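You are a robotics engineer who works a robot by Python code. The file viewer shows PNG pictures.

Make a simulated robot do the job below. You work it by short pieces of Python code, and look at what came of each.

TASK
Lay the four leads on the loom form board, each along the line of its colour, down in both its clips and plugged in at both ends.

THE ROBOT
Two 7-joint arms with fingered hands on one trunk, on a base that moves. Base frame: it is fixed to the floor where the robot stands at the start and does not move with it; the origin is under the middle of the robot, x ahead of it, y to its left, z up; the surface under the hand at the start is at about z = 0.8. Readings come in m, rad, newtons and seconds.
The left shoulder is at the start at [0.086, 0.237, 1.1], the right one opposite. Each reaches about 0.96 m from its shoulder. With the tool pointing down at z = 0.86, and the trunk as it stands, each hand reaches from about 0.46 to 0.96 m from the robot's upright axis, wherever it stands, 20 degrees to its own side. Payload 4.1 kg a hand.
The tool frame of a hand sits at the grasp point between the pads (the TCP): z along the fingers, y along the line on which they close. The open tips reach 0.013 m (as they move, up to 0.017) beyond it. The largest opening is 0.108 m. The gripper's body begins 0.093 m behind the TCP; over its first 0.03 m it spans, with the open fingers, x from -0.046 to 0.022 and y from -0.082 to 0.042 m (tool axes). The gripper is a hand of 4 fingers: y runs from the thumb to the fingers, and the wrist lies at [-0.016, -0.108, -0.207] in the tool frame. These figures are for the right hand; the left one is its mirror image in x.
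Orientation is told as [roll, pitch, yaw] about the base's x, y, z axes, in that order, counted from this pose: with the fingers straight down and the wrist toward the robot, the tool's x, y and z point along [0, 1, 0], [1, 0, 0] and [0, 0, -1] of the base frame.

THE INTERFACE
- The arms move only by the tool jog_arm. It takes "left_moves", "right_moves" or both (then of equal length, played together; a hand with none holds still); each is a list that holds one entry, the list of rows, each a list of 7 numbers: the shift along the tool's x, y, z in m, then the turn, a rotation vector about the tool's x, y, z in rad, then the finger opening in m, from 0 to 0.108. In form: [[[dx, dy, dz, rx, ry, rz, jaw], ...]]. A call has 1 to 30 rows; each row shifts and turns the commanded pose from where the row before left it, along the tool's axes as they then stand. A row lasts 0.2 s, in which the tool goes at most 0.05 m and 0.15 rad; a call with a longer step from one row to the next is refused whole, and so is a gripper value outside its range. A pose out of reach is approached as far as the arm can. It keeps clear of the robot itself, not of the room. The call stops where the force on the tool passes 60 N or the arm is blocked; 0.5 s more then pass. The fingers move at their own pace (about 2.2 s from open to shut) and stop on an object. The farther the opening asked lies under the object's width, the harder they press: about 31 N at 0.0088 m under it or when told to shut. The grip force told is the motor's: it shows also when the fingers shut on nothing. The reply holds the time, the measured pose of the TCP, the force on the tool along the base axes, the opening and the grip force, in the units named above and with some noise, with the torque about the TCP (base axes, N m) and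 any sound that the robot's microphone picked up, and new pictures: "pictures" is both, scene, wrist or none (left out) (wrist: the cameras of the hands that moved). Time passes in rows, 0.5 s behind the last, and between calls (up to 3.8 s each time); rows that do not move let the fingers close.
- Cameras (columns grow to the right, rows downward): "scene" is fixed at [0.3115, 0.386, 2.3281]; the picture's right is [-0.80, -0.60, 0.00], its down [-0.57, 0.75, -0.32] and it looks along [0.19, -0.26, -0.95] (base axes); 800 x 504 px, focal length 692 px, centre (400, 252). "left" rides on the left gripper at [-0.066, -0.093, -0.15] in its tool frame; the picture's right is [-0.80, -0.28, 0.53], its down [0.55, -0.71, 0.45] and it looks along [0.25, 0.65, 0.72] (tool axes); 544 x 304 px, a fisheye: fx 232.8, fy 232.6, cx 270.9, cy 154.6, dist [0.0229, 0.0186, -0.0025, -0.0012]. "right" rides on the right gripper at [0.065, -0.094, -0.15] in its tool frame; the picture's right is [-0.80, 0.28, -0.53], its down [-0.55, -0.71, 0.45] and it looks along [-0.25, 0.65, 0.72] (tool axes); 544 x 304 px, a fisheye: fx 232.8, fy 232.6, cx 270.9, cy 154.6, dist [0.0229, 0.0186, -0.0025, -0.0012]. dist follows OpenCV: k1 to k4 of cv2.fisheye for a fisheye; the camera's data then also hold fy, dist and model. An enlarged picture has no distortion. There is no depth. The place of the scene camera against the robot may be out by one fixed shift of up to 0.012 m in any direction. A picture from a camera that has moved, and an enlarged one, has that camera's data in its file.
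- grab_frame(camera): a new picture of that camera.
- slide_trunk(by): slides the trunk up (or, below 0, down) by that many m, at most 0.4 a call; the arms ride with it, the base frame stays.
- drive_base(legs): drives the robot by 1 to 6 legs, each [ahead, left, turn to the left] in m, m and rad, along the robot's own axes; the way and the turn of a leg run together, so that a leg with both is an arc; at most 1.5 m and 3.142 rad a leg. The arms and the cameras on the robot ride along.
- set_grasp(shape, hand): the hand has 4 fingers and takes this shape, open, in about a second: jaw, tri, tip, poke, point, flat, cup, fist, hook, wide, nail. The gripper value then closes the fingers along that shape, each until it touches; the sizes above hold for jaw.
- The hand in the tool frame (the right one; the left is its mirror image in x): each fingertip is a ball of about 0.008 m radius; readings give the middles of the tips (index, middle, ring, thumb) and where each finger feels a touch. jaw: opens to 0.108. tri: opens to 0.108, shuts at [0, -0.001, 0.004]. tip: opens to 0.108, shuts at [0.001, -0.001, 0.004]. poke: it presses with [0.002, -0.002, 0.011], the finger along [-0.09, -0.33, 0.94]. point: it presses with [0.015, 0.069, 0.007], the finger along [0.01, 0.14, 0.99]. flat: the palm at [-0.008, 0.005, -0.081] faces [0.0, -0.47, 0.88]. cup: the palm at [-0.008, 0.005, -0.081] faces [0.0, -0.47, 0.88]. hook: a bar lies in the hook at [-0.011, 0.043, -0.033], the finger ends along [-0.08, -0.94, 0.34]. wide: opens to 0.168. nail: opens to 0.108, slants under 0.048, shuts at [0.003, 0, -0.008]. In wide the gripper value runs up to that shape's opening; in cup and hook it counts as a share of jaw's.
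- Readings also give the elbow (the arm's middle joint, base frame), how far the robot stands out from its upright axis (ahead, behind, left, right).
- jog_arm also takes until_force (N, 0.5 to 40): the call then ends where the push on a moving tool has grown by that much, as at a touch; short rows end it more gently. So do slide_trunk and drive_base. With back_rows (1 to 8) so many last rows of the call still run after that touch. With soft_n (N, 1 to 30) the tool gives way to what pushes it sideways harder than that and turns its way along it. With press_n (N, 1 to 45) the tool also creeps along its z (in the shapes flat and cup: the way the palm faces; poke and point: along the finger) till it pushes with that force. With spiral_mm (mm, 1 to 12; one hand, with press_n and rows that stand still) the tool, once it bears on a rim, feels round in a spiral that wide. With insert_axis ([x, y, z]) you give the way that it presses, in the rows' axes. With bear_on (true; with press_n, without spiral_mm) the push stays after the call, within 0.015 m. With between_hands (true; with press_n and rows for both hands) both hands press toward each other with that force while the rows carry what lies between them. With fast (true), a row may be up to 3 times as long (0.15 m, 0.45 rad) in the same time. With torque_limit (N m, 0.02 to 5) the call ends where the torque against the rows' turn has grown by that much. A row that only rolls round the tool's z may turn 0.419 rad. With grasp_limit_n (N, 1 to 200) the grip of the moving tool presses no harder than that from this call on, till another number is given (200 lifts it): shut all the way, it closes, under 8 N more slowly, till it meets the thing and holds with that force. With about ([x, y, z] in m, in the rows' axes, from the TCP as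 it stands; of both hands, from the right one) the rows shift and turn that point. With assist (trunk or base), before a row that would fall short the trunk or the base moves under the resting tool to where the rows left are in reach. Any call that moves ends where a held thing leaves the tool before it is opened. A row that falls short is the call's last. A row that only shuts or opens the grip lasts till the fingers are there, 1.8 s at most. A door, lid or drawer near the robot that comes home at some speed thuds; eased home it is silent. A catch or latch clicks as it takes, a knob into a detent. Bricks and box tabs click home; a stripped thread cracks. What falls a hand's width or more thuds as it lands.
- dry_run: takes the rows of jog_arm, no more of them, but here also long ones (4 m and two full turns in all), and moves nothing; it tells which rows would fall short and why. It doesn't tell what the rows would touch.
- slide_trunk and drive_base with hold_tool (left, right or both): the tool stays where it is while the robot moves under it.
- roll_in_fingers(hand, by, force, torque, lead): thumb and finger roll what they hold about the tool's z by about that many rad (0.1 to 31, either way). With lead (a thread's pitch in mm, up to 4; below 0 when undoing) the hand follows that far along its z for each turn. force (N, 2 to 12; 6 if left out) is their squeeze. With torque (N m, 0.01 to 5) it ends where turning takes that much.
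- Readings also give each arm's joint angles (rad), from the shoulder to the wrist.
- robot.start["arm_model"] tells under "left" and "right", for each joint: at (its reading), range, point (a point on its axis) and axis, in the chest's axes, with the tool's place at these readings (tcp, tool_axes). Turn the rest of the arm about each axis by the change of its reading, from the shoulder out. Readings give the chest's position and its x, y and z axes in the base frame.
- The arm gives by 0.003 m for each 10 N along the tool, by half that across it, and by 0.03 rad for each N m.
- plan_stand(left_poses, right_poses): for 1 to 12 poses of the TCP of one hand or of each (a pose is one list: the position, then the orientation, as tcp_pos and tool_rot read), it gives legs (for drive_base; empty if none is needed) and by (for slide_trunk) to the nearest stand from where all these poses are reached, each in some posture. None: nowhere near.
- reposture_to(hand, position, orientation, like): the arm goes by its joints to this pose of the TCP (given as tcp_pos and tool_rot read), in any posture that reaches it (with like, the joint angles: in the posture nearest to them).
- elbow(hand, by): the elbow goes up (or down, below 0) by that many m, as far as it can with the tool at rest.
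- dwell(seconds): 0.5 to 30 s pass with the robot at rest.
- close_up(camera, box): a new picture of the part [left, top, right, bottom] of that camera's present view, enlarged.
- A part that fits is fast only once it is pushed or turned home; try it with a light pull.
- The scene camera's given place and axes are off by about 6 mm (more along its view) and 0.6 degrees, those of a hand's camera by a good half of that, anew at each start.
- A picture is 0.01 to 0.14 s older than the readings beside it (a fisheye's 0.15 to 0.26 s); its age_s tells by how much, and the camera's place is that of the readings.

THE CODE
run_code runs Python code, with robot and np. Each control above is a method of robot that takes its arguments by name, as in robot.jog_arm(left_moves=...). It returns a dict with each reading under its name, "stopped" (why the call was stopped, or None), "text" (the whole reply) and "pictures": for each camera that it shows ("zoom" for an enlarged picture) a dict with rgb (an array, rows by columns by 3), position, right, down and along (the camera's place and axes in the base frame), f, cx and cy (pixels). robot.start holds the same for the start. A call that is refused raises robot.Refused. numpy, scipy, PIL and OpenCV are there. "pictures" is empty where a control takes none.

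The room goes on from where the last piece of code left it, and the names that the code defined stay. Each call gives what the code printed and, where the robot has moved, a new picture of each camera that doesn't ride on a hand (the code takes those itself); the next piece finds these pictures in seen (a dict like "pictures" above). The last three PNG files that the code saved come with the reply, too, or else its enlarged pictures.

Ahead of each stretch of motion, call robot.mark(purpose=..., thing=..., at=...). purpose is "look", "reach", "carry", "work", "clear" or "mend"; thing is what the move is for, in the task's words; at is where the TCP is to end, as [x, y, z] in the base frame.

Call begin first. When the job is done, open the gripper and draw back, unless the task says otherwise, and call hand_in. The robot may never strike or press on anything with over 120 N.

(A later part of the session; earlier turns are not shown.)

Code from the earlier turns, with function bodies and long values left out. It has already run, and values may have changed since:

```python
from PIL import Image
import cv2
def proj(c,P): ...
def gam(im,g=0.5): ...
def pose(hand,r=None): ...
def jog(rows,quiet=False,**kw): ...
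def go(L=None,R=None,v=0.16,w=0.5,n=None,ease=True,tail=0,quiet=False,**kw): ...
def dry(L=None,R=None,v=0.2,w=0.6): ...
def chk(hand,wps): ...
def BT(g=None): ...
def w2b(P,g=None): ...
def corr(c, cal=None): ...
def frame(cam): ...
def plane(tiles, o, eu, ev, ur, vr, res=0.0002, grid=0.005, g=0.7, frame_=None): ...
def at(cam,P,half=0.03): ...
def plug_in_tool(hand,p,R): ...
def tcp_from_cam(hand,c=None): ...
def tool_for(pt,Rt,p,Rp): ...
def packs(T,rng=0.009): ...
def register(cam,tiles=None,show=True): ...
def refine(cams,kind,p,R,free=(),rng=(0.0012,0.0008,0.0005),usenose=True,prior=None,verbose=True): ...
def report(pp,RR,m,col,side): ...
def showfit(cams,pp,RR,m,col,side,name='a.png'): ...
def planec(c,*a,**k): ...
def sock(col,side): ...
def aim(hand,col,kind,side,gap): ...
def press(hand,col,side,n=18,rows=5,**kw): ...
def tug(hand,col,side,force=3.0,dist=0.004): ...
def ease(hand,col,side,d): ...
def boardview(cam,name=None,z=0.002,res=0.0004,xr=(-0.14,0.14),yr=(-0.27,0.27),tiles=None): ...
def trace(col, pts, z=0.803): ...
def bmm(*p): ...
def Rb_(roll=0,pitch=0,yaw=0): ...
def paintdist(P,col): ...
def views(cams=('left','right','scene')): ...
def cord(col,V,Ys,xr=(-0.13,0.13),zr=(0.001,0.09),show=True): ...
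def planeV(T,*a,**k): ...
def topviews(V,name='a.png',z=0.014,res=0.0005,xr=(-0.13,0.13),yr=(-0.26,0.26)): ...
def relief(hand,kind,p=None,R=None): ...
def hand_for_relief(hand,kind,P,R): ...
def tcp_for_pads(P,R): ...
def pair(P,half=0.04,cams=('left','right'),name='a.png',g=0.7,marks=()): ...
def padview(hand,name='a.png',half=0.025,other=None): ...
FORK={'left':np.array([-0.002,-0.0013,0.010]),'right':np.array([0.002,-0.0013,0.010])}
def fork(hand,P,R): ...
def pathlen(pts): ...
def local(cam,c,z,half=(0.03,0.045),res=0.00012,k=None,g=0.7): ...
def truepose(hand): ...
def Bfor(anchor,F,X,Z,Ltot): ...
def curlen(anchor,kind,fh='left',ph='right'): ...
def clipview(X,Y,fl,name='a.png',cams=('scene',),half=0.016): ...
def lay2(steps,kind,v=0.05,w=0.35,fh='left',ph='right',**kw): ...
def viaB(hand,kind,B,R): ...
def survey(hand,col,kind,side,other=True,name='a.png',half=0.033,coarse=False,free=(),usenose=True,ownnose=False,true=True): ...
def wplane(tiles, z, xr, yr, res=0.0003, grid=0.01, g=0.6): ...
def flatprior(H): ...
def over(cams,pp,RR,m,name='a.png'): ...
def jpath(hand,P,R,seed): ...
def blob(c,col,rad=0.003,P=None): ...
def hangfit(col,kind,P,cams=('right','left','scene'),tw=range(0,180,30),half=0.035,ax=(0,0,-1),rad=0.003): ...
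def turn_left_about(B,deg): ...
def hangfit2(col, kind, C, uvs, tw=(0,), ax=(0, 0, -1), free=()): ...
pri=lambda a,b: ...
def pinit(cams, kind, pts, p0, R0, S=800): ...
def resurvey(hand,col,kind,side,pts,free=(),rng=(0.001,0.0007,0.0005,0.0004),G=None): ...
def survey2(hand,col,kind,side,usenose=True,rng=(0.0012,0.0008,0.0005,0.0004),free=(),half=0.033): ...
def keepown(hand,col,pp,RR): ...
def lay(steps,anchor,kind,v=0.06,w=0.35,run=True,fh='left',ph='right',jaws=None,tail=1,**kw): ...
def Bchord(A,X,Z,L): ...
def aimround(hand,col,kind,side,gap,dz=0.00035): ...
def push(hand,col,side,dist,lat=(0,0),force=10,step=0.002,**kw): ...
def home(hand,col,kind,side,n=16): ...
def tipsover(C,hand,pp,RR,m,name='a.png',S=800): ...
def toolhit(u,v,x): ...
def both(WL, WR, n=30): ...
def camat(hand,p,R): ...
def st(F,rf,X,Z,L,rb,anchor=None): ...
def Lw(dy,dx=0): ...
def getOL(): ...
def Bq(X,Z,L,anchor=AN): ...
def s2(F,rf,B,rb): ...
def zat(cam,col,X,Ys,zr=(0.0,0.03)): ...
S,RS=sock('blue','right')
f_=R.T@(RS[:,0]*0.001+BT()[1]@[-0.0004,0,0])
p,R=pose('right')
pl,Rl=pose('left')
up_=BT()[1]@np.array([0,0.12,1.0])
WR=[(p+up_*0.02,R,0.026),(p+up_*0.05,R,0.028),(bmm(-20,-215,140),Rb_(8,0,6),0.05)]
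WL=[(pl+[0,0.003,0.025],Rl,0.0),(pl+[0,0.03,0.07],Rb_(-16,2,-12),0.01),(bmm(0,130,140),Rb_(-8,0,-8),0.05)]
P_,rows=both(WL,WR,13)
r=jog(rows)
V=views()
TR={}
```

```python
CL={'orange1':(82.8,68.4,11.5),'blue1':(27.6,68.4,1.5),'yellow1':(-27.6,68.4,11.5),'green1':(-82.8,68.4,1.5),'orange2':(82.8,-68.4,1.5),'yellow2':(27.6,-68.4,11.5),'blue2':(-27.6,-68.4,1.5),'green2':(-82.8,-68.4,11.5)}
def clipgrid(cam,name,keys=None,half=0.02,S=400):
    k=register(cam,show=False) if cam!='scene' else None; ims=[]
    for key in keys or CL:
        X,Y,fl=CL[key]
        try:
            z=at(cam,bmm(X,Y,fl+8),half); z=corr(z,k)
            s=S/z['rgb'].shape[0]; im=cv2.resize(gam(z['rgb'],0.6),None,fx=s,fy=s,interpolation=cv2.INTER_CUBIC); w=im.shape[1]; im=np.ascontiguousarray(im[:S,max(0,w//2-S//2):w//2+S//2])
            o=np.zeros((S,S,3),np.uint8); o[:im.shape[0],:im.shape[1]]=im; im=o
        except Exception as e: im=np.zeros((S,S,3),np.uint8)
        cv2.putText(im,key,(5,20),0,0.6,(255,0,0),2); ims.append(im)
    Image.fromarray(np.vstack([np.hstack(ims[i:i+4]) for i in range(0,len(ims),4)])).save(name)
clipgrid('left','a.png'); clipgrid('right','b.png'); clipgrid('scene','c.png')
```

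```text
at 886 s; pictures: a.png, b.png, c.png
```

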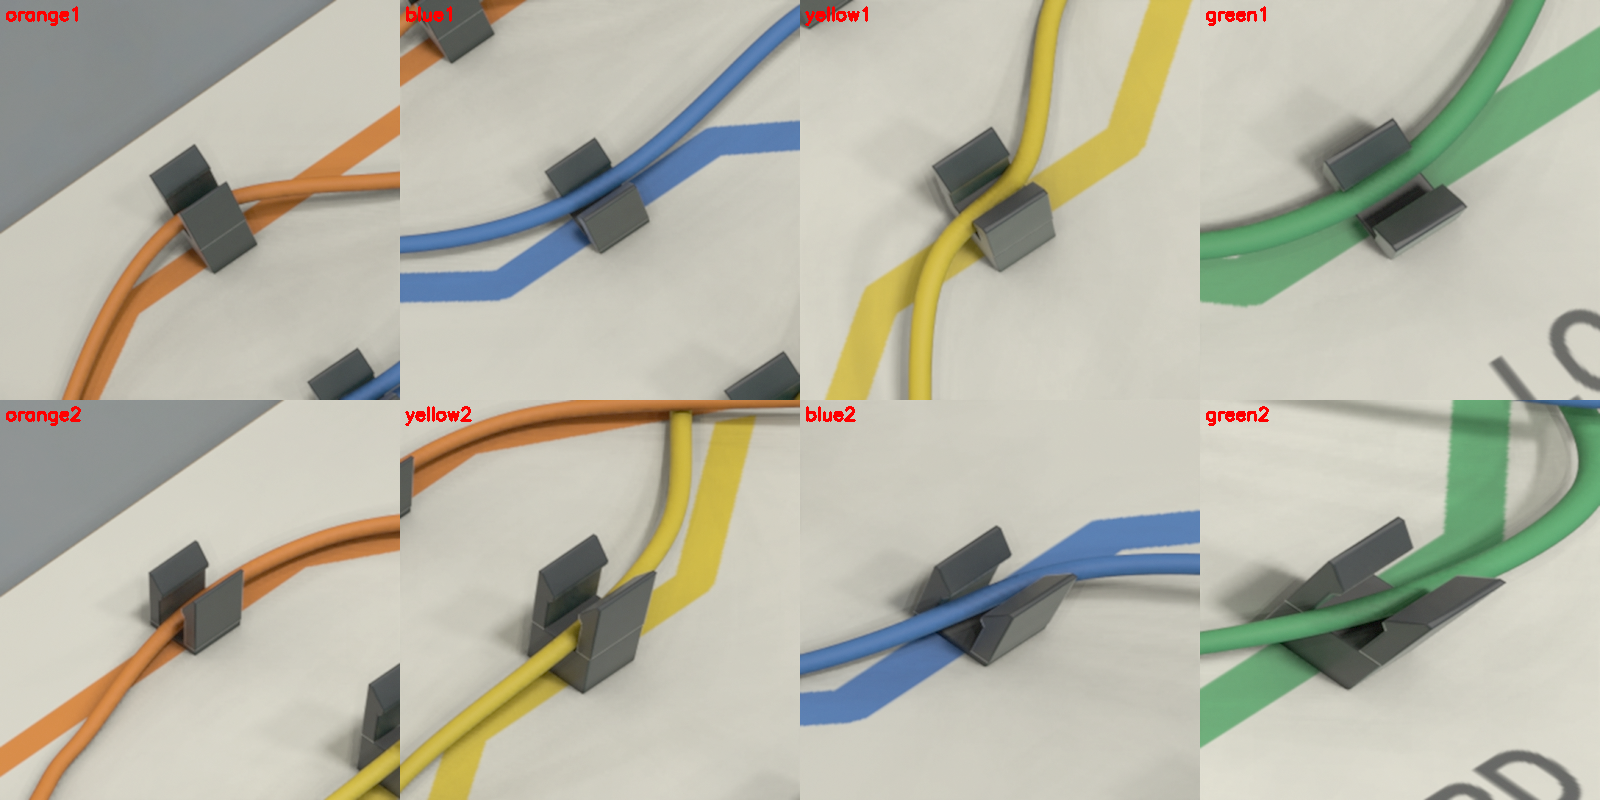

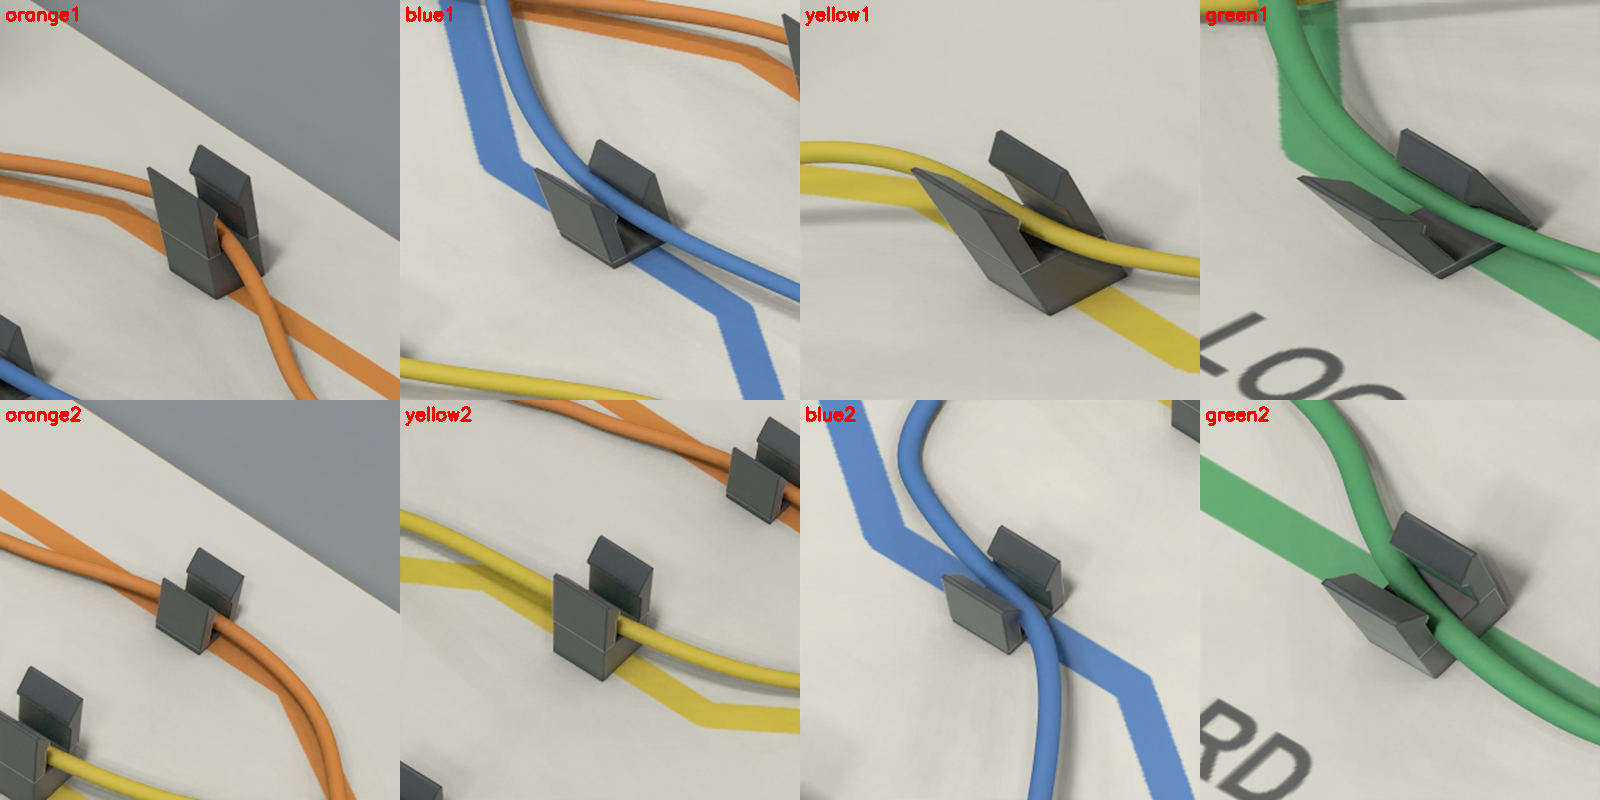

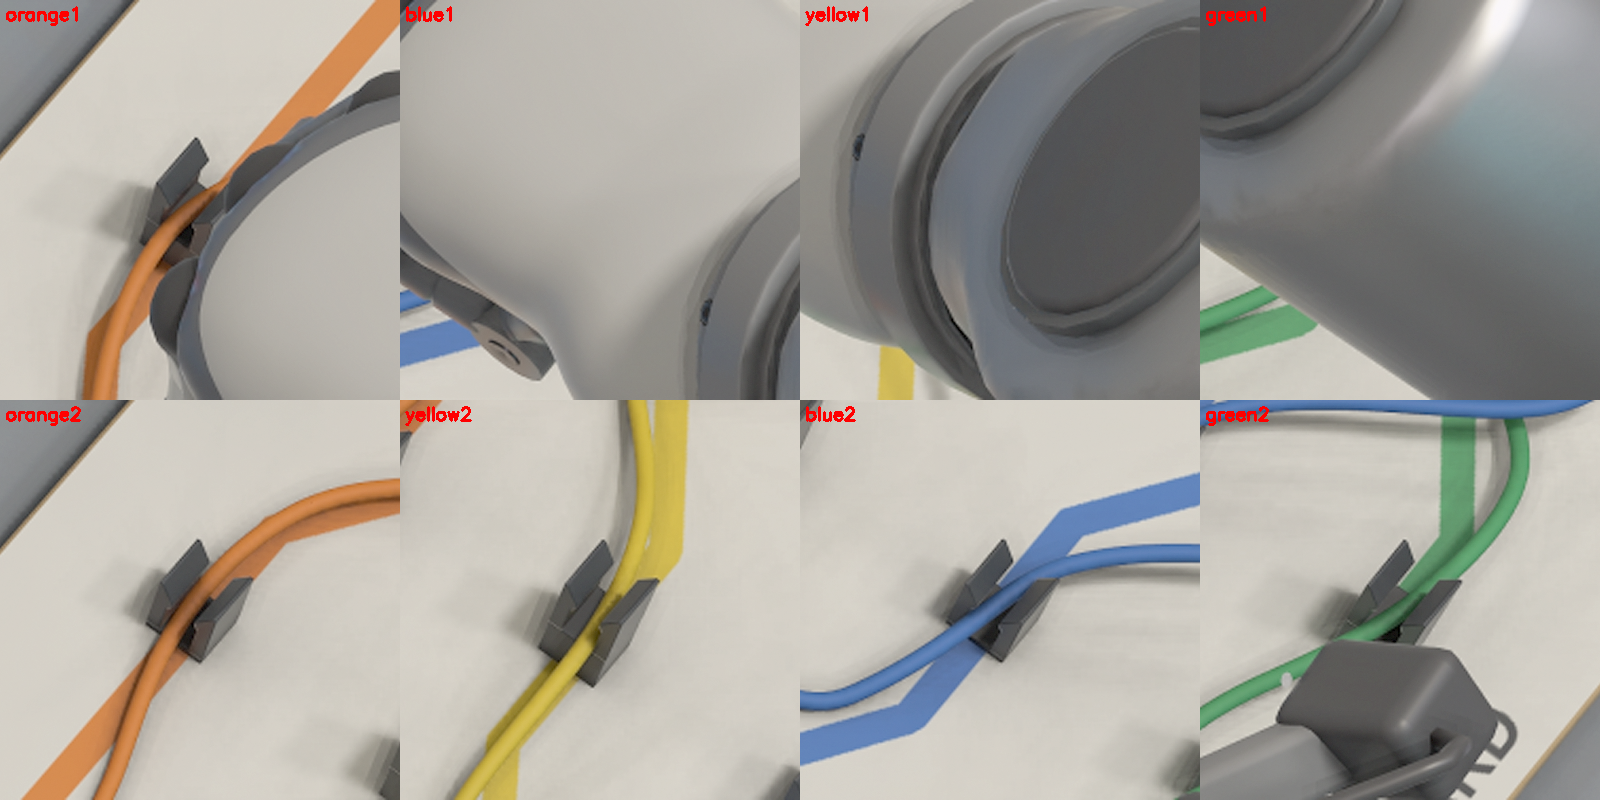

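```python
def clipbig(keys,cams,name,half=0.013,S=520):
    rows_=[]
    for cam in cams:
        k=register(cam,show=False) if cam!='scene' else None; ims=[]
        for key in keys:
            X,Y,fl=CL[key]; z=corr(at(cam,bmm(X,Y,fl+8),half),k); P=bmm(X,Y,fl+8)
            kpx=z['f']/((P-z['position'])@z['along']); s=S/(2*0.017*kpx); u=proj(z,P)
            M=np.array([[s,0,S/2-s*u[0]],[0,s,S/2-s*u[1]]]); im=cv2.warpAffine(gam(z['rgb'],0.55),M,(S,S),flags=cv2.INTER_CUBIC)
            cv2.putText(im,key+' '+cam,(5,20),0,0.6,(255,0,0),2); ims.append(im)
        rows_.append(np.hstack(ims))
    Image.fromarray(np.vstack(rows_)).save(name)
clipbig(['green1','blue1','blue2'],['left','right'],'a.png')
for c in('left','right'): print(c,(w2b(frame(c)['position'])*1e3).round())
```

```text
left [-99.  99. 299.]
right [-122. -178.  301.]
at 886 s; pictures: a.png
```

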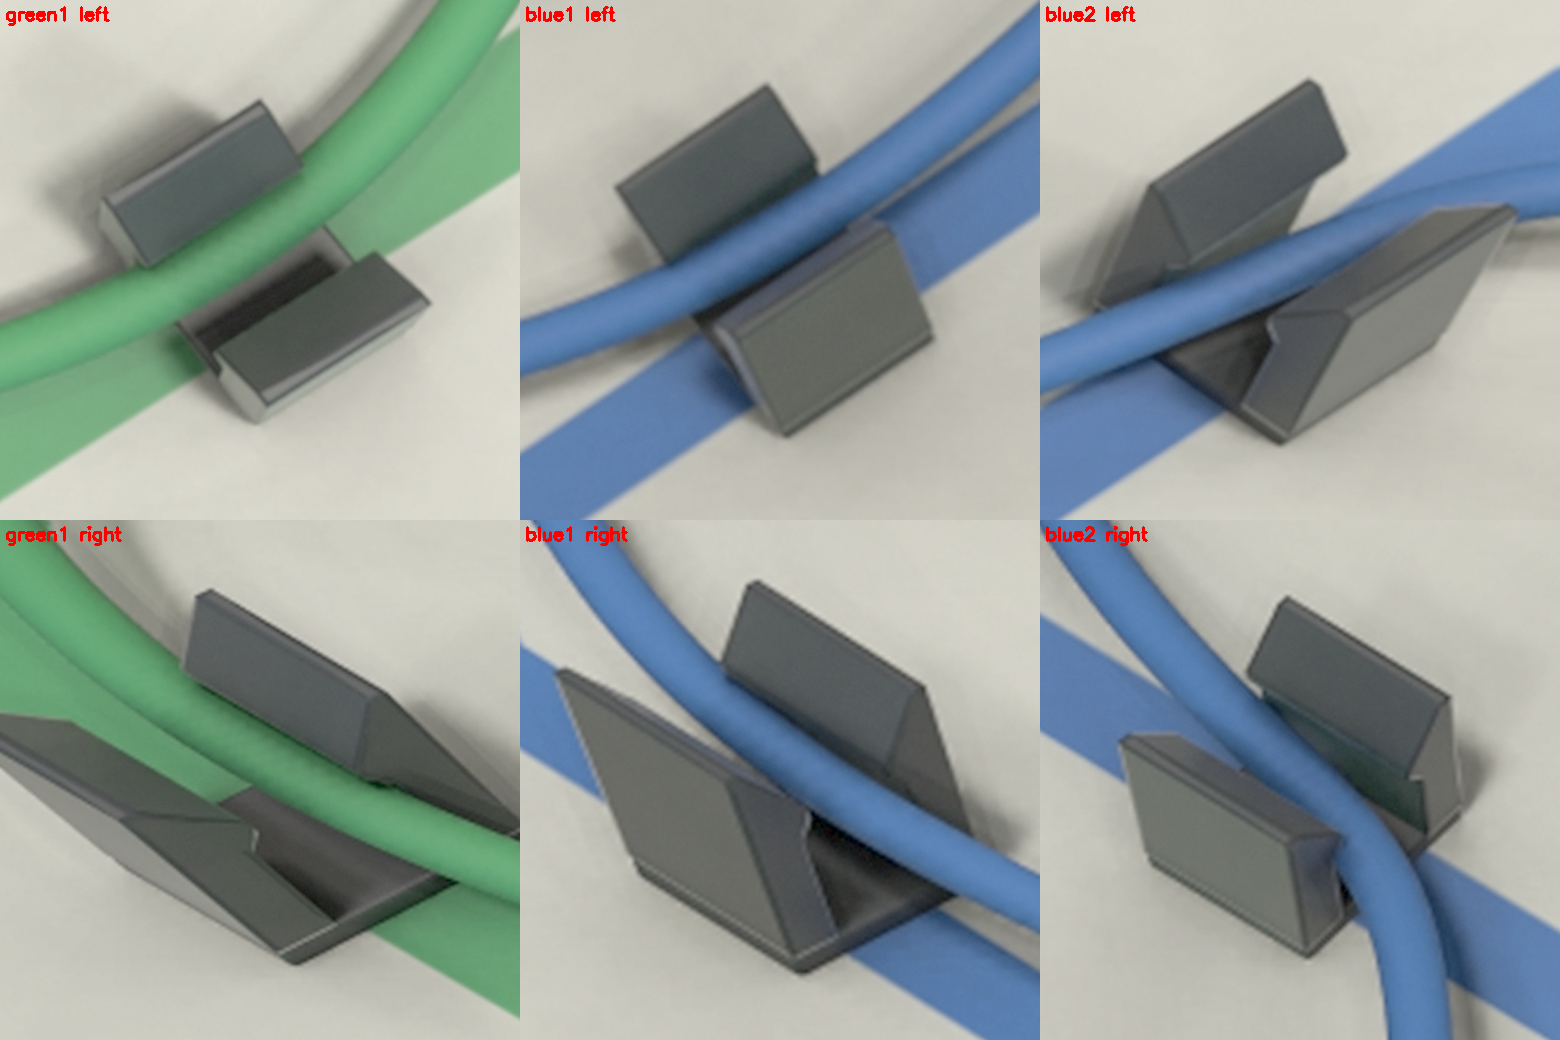

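```python
Rf=Rb_(0,0,-38)
W=[(fork('left',bmm(4,20,75),Rf),Rb_(-4,0,-28),0.012),(fork('left',bmm(4,-25,26),Rf),Rf,0.0)]
chk('left',W); chk('left',W+[(fork('left',bmm(4,-25,2),Rf),Rf),(fork('left',bmm(-24,-12,2),Rf),Rf),(fork('left',bmm(-24,-20,40),Rf),Rf),(fork('left',bmm(-54,-100,40),Rf),Rf),(fork('left',bmm(-54,-100,2),Rf),Rf),(fork('left',bmm(-28,-114,2),Rf),Rf)])
dry(L=W+[(fork('left',bmm(-54,-100,40),Rf),Rf)])
Image.fromarray(np.vstack([local('scene',(-25,-65),6,half=(0.075,0.11),res=0.0002),local('right',(-25,-65),6,half=(0.075,0.11),res=0.0002)])).save('a.png')
```

```text
left min elbow z 1.127 max err 0.0001 min margin 0.54 q [ 1.03  0.58 -1.42  1.64  0.63 -0.81  0.87]
left min elbow z 1.087 max err 0.0001 min margin 0.54 q [ 1.    0.38 -1.44  1.56  0.51 -0.89  0.97]
every row is in reach
left fingertips at the last pose, as now bent (base frame): [[0.415, -0.433, 0.858], [0.393, -0.403, 0.913], [0.401, -0.386, 0.922], [0.367, -0.388, 0.859]]
at 886 s; pictures: scene, a.png
```

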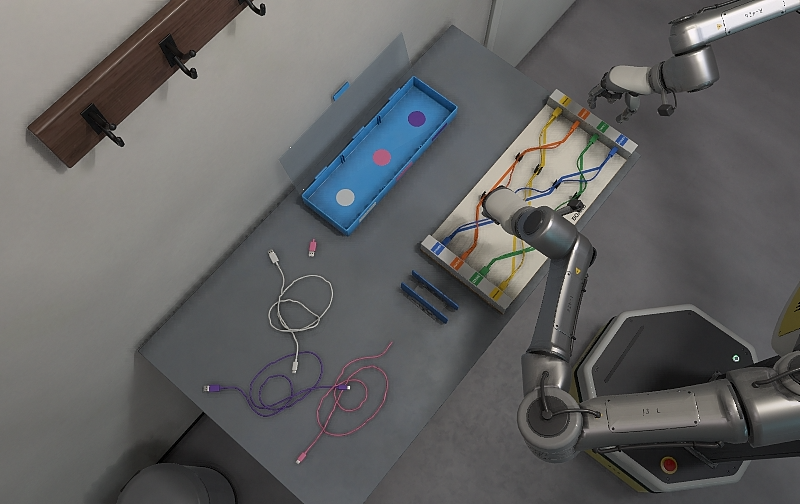

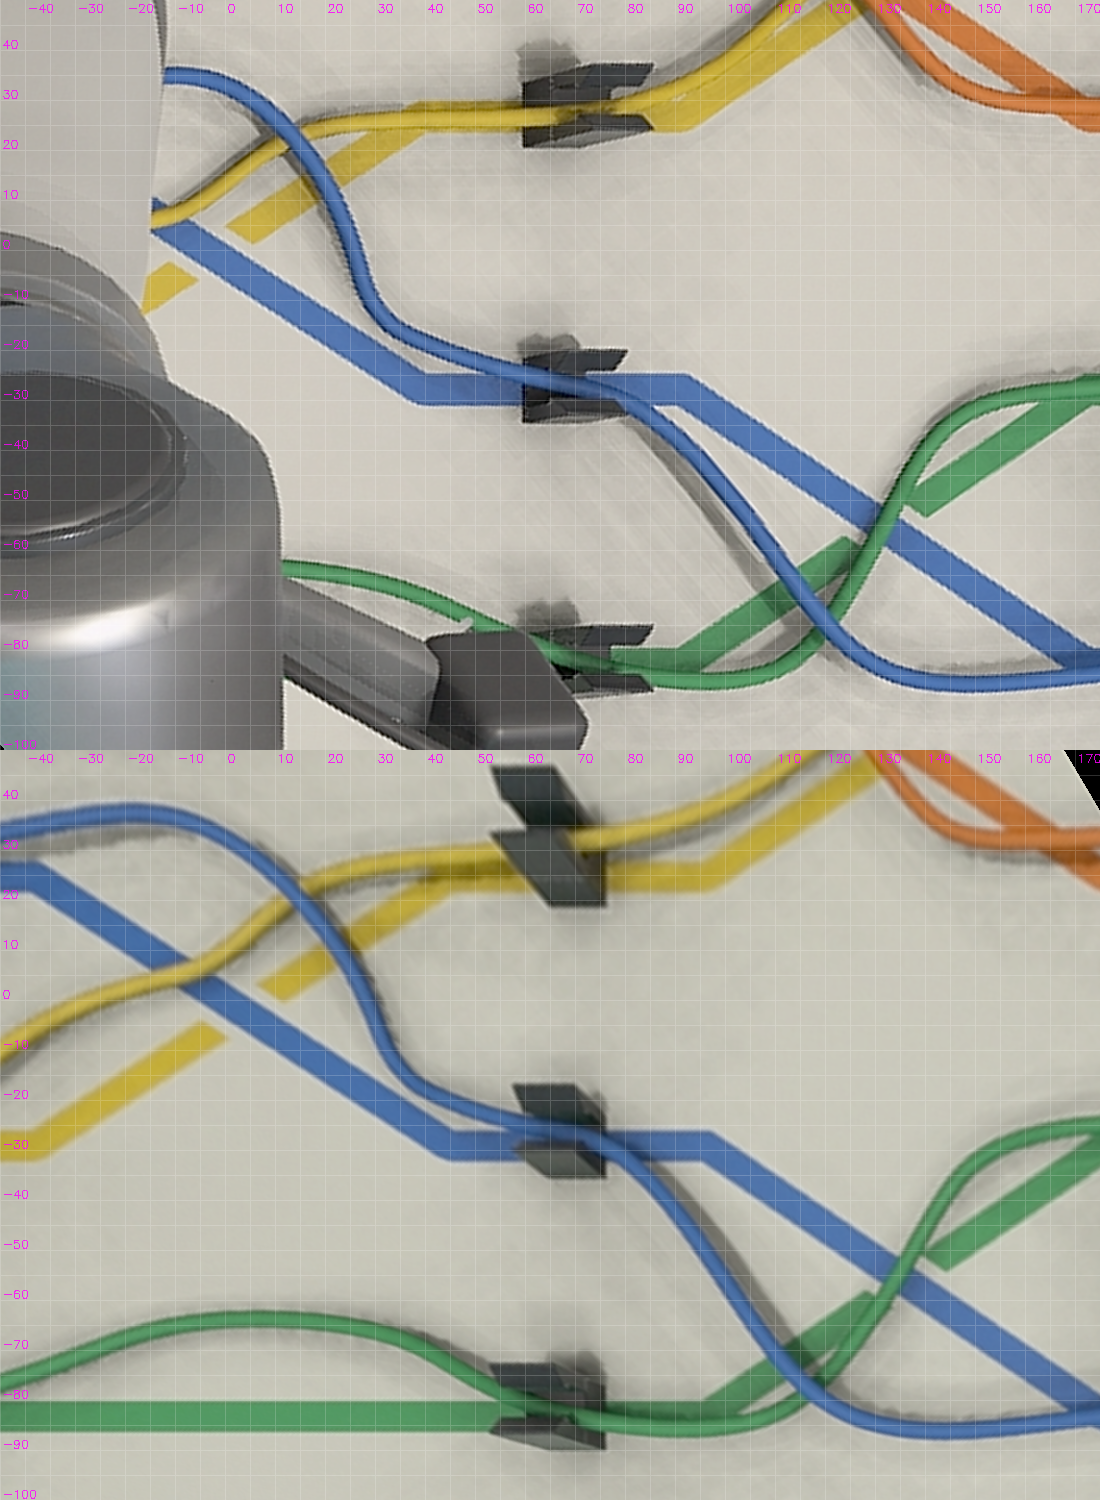

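```python
Rf=Rb_(0,0,-42); OL=np.array([0,0,1.2])
robot.mark(purpose='work',thing='blue lead, slack onto its line',at=[float(x) for x in fork('left',bmm(-30,-113,2),Rf)])
W=[(fork('left',bmm(-30,0,90),Rf),Rb_(-4,0,-28),0.012),(fork('left',bmm(-53,-92,45),Rf),Rf,0.0),(fork('left',bmm(*(np.array([-54.5,-100,25])+OL)),Rf),Rf,0.0)]
r=go(L=W,v=0.13,tail=2,grasp_limit_n=2.5)
pt,Rt=truepose('left'); F=w2b(pt+Rt@FORK['left'])*1e3; print('fork',F.round(1))
pair(bmm(-54.5,-100,15),0.04,('left','right'),'a.png',marks=[bmm(*F),bmm(F[0],F[1],15)])
```

```text
t=889.4 stopped=None
 l p=[ 0.3895 -0.4122  0.8472] rpy=[  0.2  -0.1 -44.4] F=[-0.5, -0.3, 0.0] w=0.0001 g=2.4 q=[ 1.02  0.47 -1.46  1.73  0.51 -0.92  0.97]
 r p=[ 0.4169 -0.5298  0.9517] rpy=[7.8 0.1 3.6] F=[1.0, 0.1, 0.2] w=0.0492 g=0.1 q=[ 1.15  1.14 -1.31  1.84 -2.22  0.89 -1.97]
  * left joints allow a turn about the tool's z of: [0.698, -1.745]
  * stops so far: 1
fork [ -54.2 -100.8   23. ]
at 891 s; pictures: scene, a.png
```

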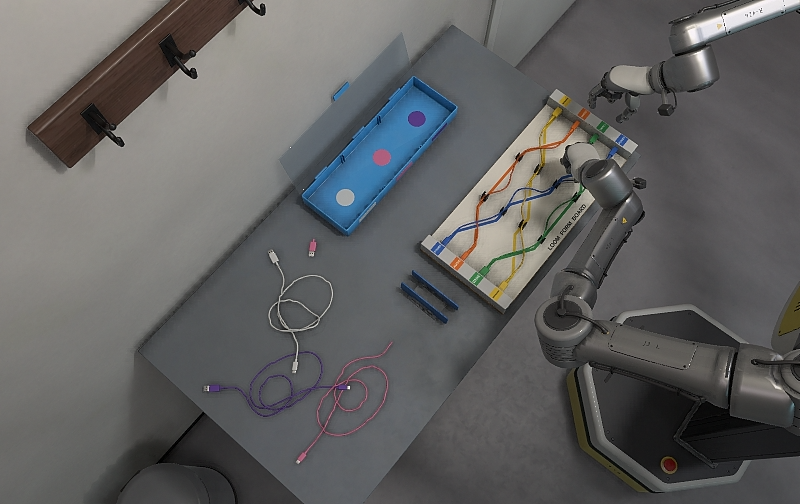

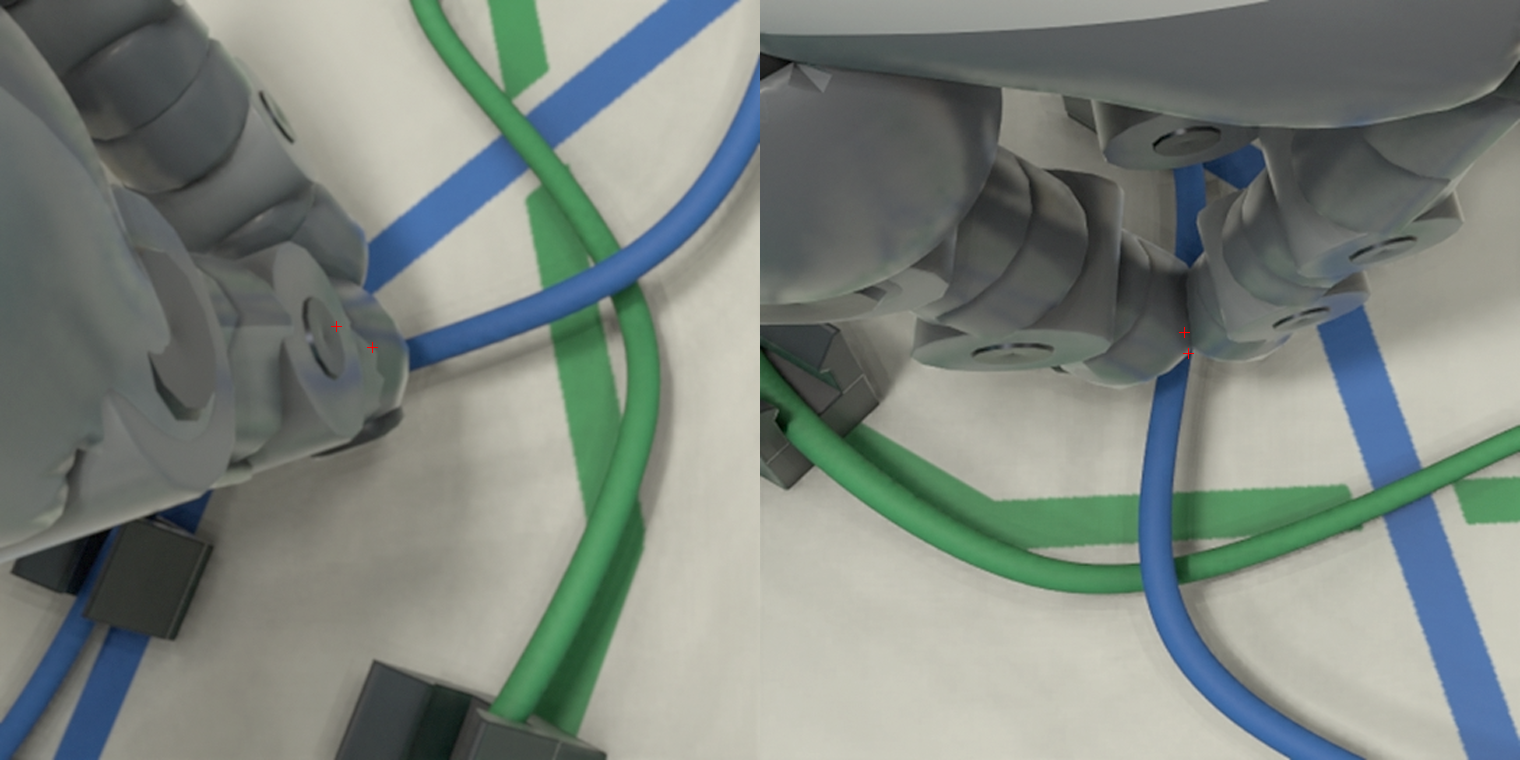

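```python
OL=getOL(); Rb=BT()[1]
r=go(L=[(fork('left',bmm(*(np.array([-55,-100,4.5])+OL)),Rf),Rf,0.0)],n=5,quiet=True)
p,R=pose('left'); d=R.T@Rb@np.array([0.026,-0.0135,0])/8
rows={'left':[[0,0,0,0,0,0,0.0]]*2+[[*map(float,d),0,0,0,0.0]]*8+[[0,0,0,0,0,0,0.0]]}
r=jog(rows,press_n=2.5,insert_axis=[float(x) for x in R.T@[0,0,-1]])
pt,Rt=truepose('left'); F=w2b(pt+Rt@FORK['left'])*1e3; print('fork',F.round(1))
Image.fromarray(np.vstack([local('left',(-45,-115),5,half=(0.06,0.11),res=0.00022),local('right',(-45,-115),5,half=(0.06,0.11),res=0.00022)])).save('a.png')
clipbig(['blue2'],['left','scene'],'b.png')
```

```text
t=898.6 stopped=None
 l p=[ 0.4142 -0.4247  0.8254] rpy=[  0.1   0.3 -44.2] F=[-1.3, 0.7, 3.7] w=0.0001 g=2.3 q=[ 1.02  0.4  -1.46  1.58  0.55 -0.86  0.92]
 r p=[ 0.4167 -0.5297  0.9519] rpy=[7.8 0.1 3.6] F=[0.4, -0.3, -0.5] w=0.0492 g=0.1 q=[ 1.15  1.14 -1.31  1.84 -2.22  0.89 -1.97]
  * left_touch: [-, -, -, [-0.0028, -0.0058, 0.0093]]
  * left joints allow a turn about the tool's z of: [0.524, -1.571]
  * stops so far: 1
fork [ -29.6 -112.3    1. ]
at 899 s; pictures: scene, a.png, b.png
```

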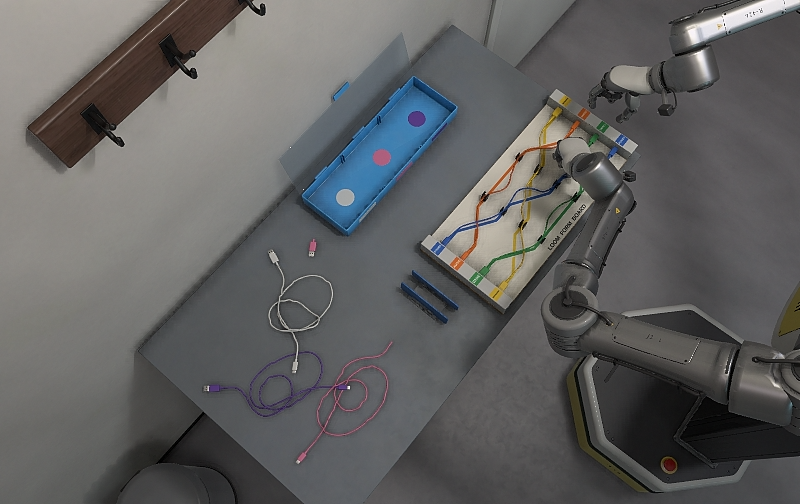

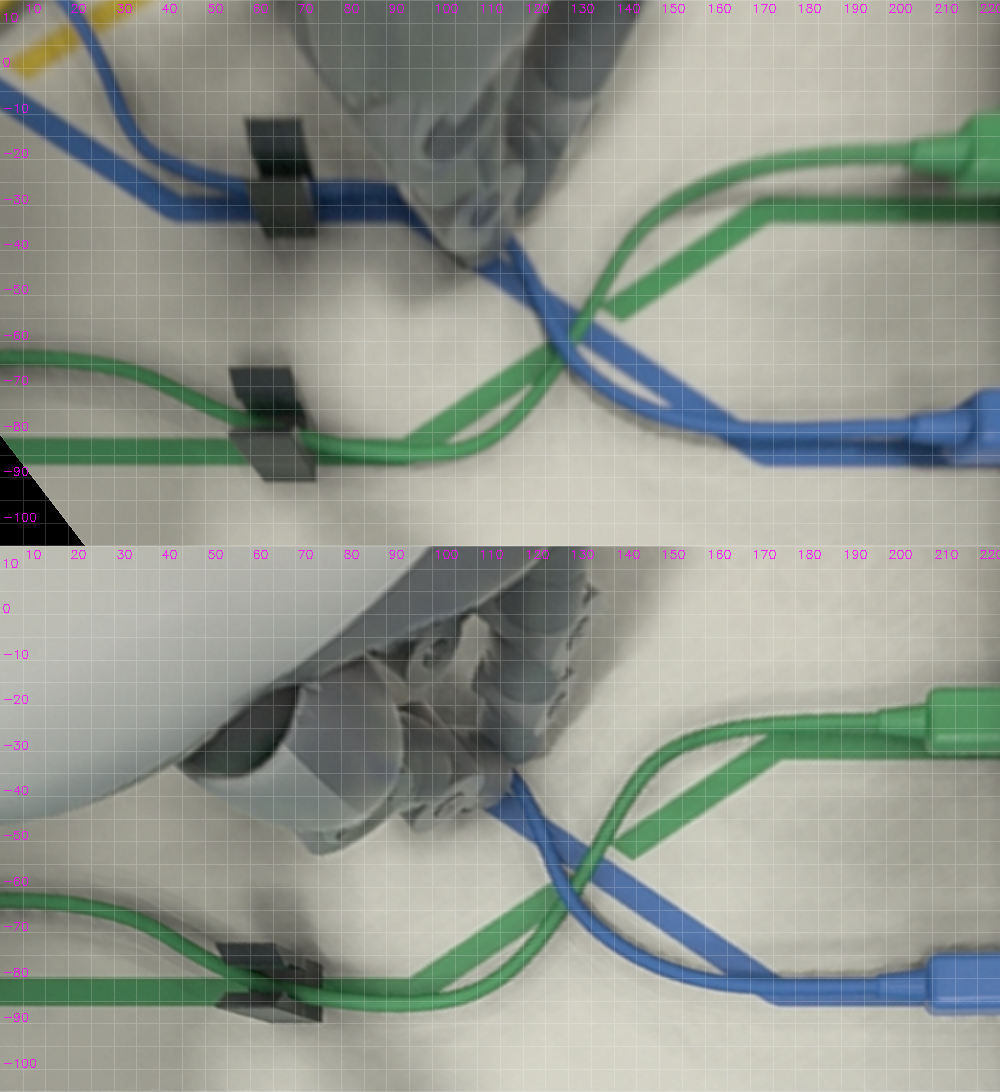

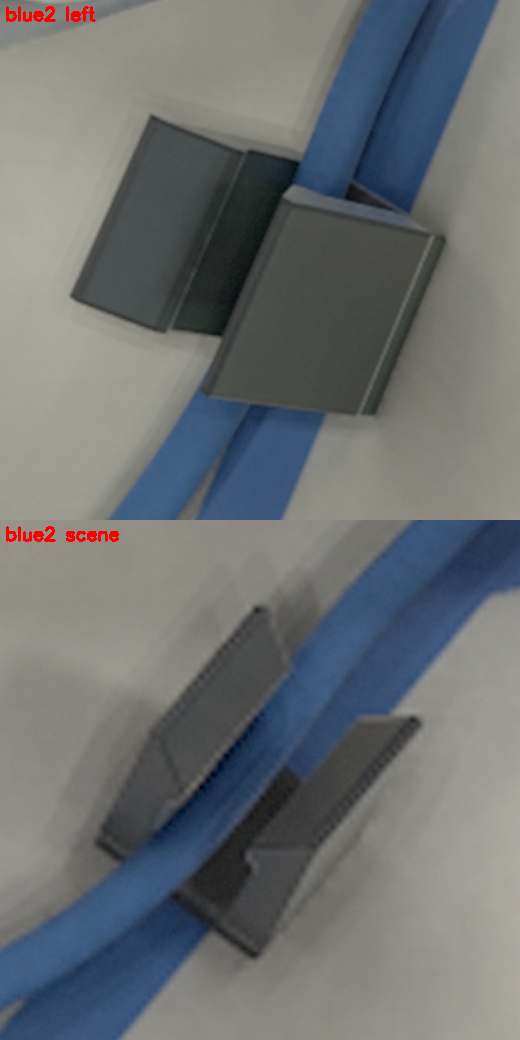

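```python
p,R=pose('left'); Rf=Rb_(0,0,-50); OL=getOL()
robot.mark(purpose='work',thing='blue lead, slack onto its line',at=[float(x) for x in fork('left',bmm(-22,-12,2),Rf)])
W=[(p+[0,0,0.012],R,0.0),(p+[0.002,0.006,0.036],R,0.0),(fork('left',bmm(-8,-50,42),Rf),Rf,0.0),(fork('left',bmm(*(np.array([3,-24.5,17])+OL)),Rf),Rf,0.0)]
r=go(L=W,v=0.08,tail=2)
pt,Rt=truepose('left'); F=w2b(pt+Rt@FORK['left'])*1e3; print('fork',F.round(1))
pair(bmm(3,-24.5,6),0.04,('left','right'),'a.png',marks=[bmm(*F),bmm(F[0],F[1],3)])
Image.fromarray(np.vstack([local('left',(-30,-80),6,half=(0.075,0.14),res=0.00025),local('right',(-30,-80),6,half=(0.075,0.14),res=0.00025)])).save('b.png')
```

```text
t=901.1 stopped=None
 l p=[ 0.4483 -0.3391  0.841 ] rpy=[ -0.1  -0.2 -52.1] F=[-0.3, -0.6, 0.3] w=0.0001 g=2.8 q=[ 1.08  0.61 -1.49  1.63  0.79 -0.66  0.64]
 r p=[ 0.4168 -0.5297  0.9518] rpy=[7.8 0.1 3.6] F=[0.6, 0.5, 0.3] w=0.0492 g=0.1 q=[ 1.15  1.14 -1.31  1.85 -2.22  0.89 -1.97]
  * left joints allow a turn about the tool's z of: [0.349, -2.618]
  * stops so far: 1
fork [  4.1 -24.8  16.3]
at 909 s; pictures: scene, a.png, b.png
```

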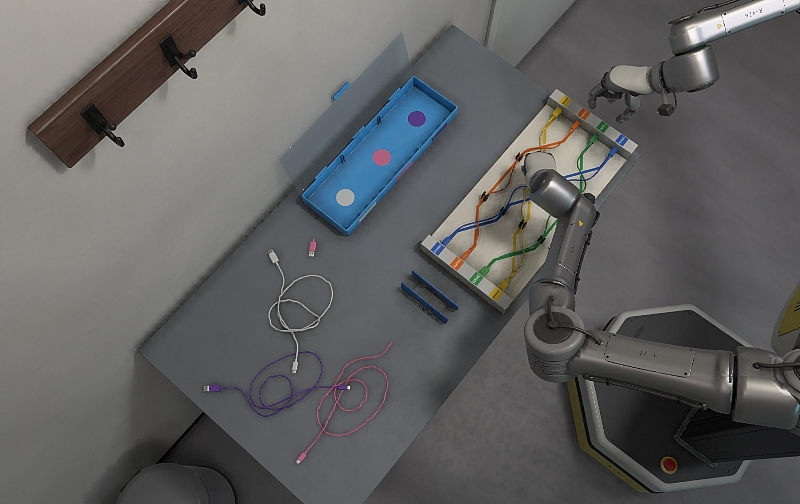

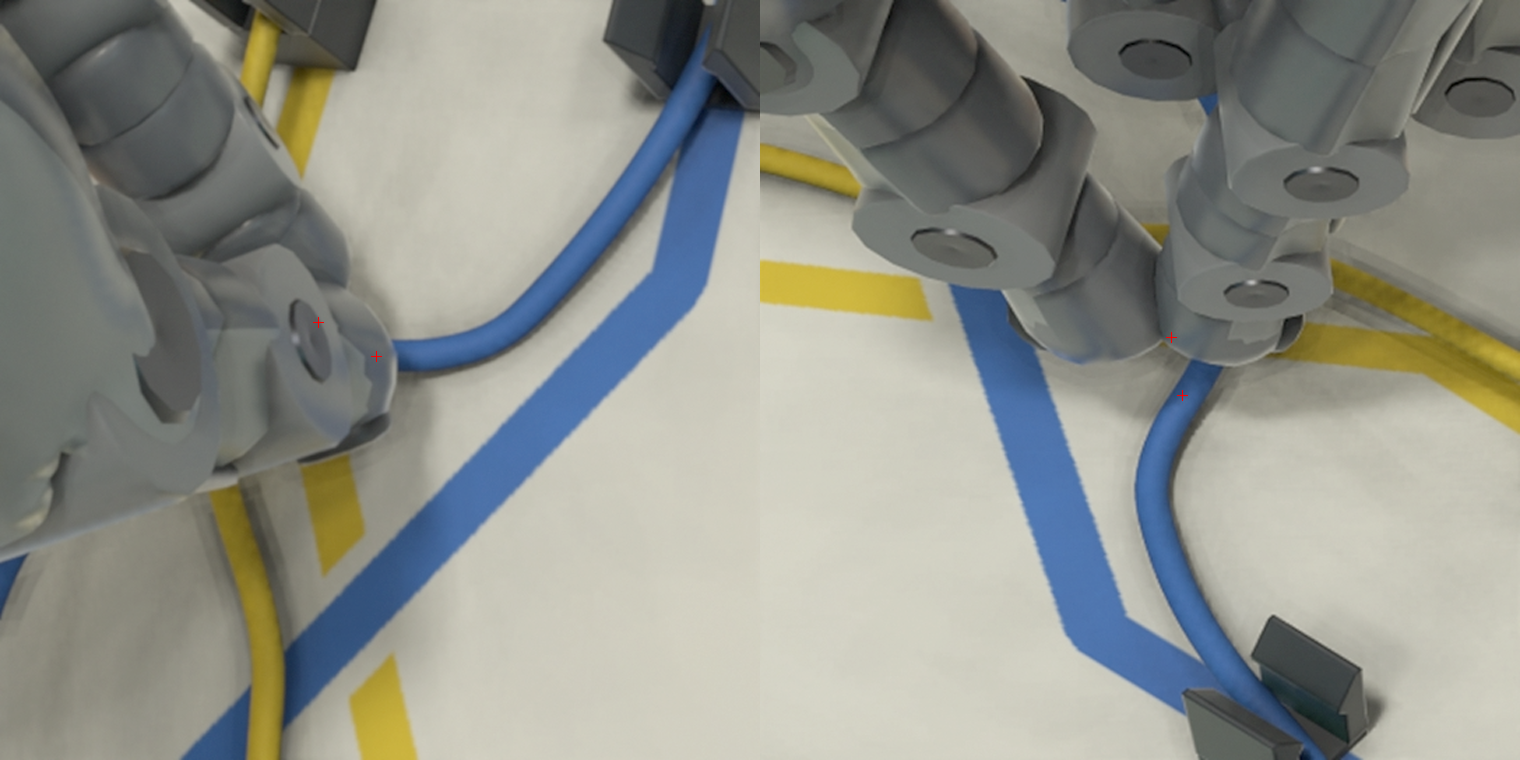

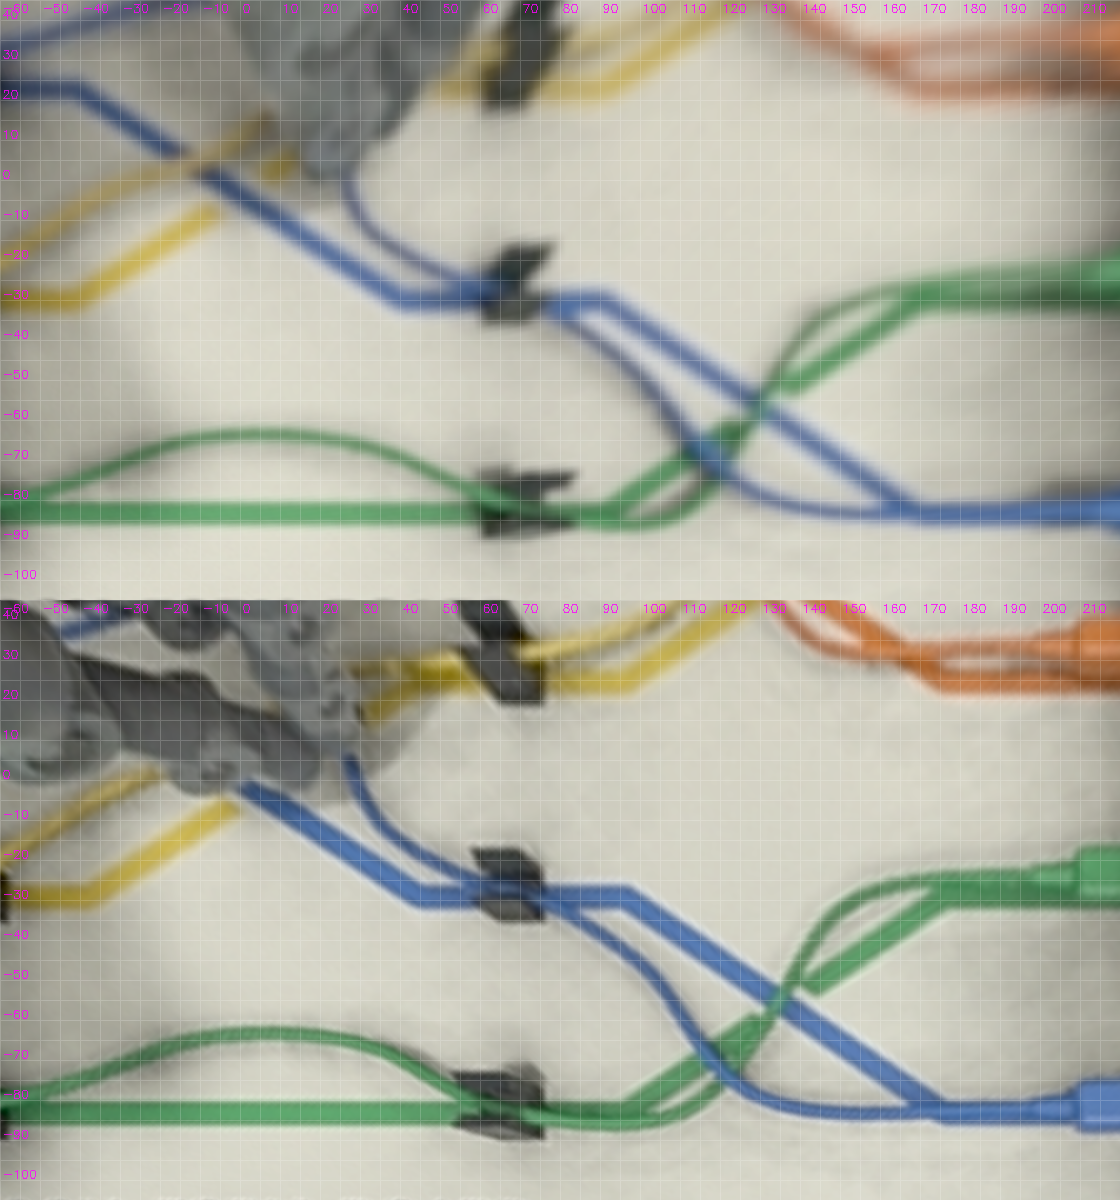

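```python
V=views()
def devs(col,V,Ys,zr=(0.001,0.024)):
    o=cord(col,V,Ys,zr=zr,show=False); s=[]
    for Y,v in o.items():
        if v:
            X,Z,n=max(v,key=lambda a:a[2]); s.append((Y,X,Z,round(float(paintdist(np.array([[X/1000,Y/1000,0]]),col)[0])*1e3)))
    print(col,' '.join('%d:(%.0f,%.0f|%d)'%a for a in s)); return s
devs('blue',V,list(range(180,-190,-10)))
topviews({'scene':V['scene'],'left':V['left']},'a.png',z=0.008,xr=(-0.11,0.11),res=0.0004)
```

```text
blue 100:(42,2|9) 90:(34,9|6) 80:(32,8|4) 70:(31,9|3) 60:(30,11|3) 50:(31,12|3) 40:(34,11|6) 30:(35,14|13) 20:(37,15|20) 10:(38,14|27) 0:(38,7|32) -30:(-5,3|12) -40:(-16,4|9) -50:(-22,5|6) -60:(-25,6|3) -80:(-33,3|6) -90:(-38,4|11) -100:(-46,4|12) -110:(-59,5|17) -120:(-72,7|23) -130:(-80,9|23) -140:(-83,12|21) -150:(-84,10|16) -160:(-84,5|10)
at 912 s; pictures: a.png
```

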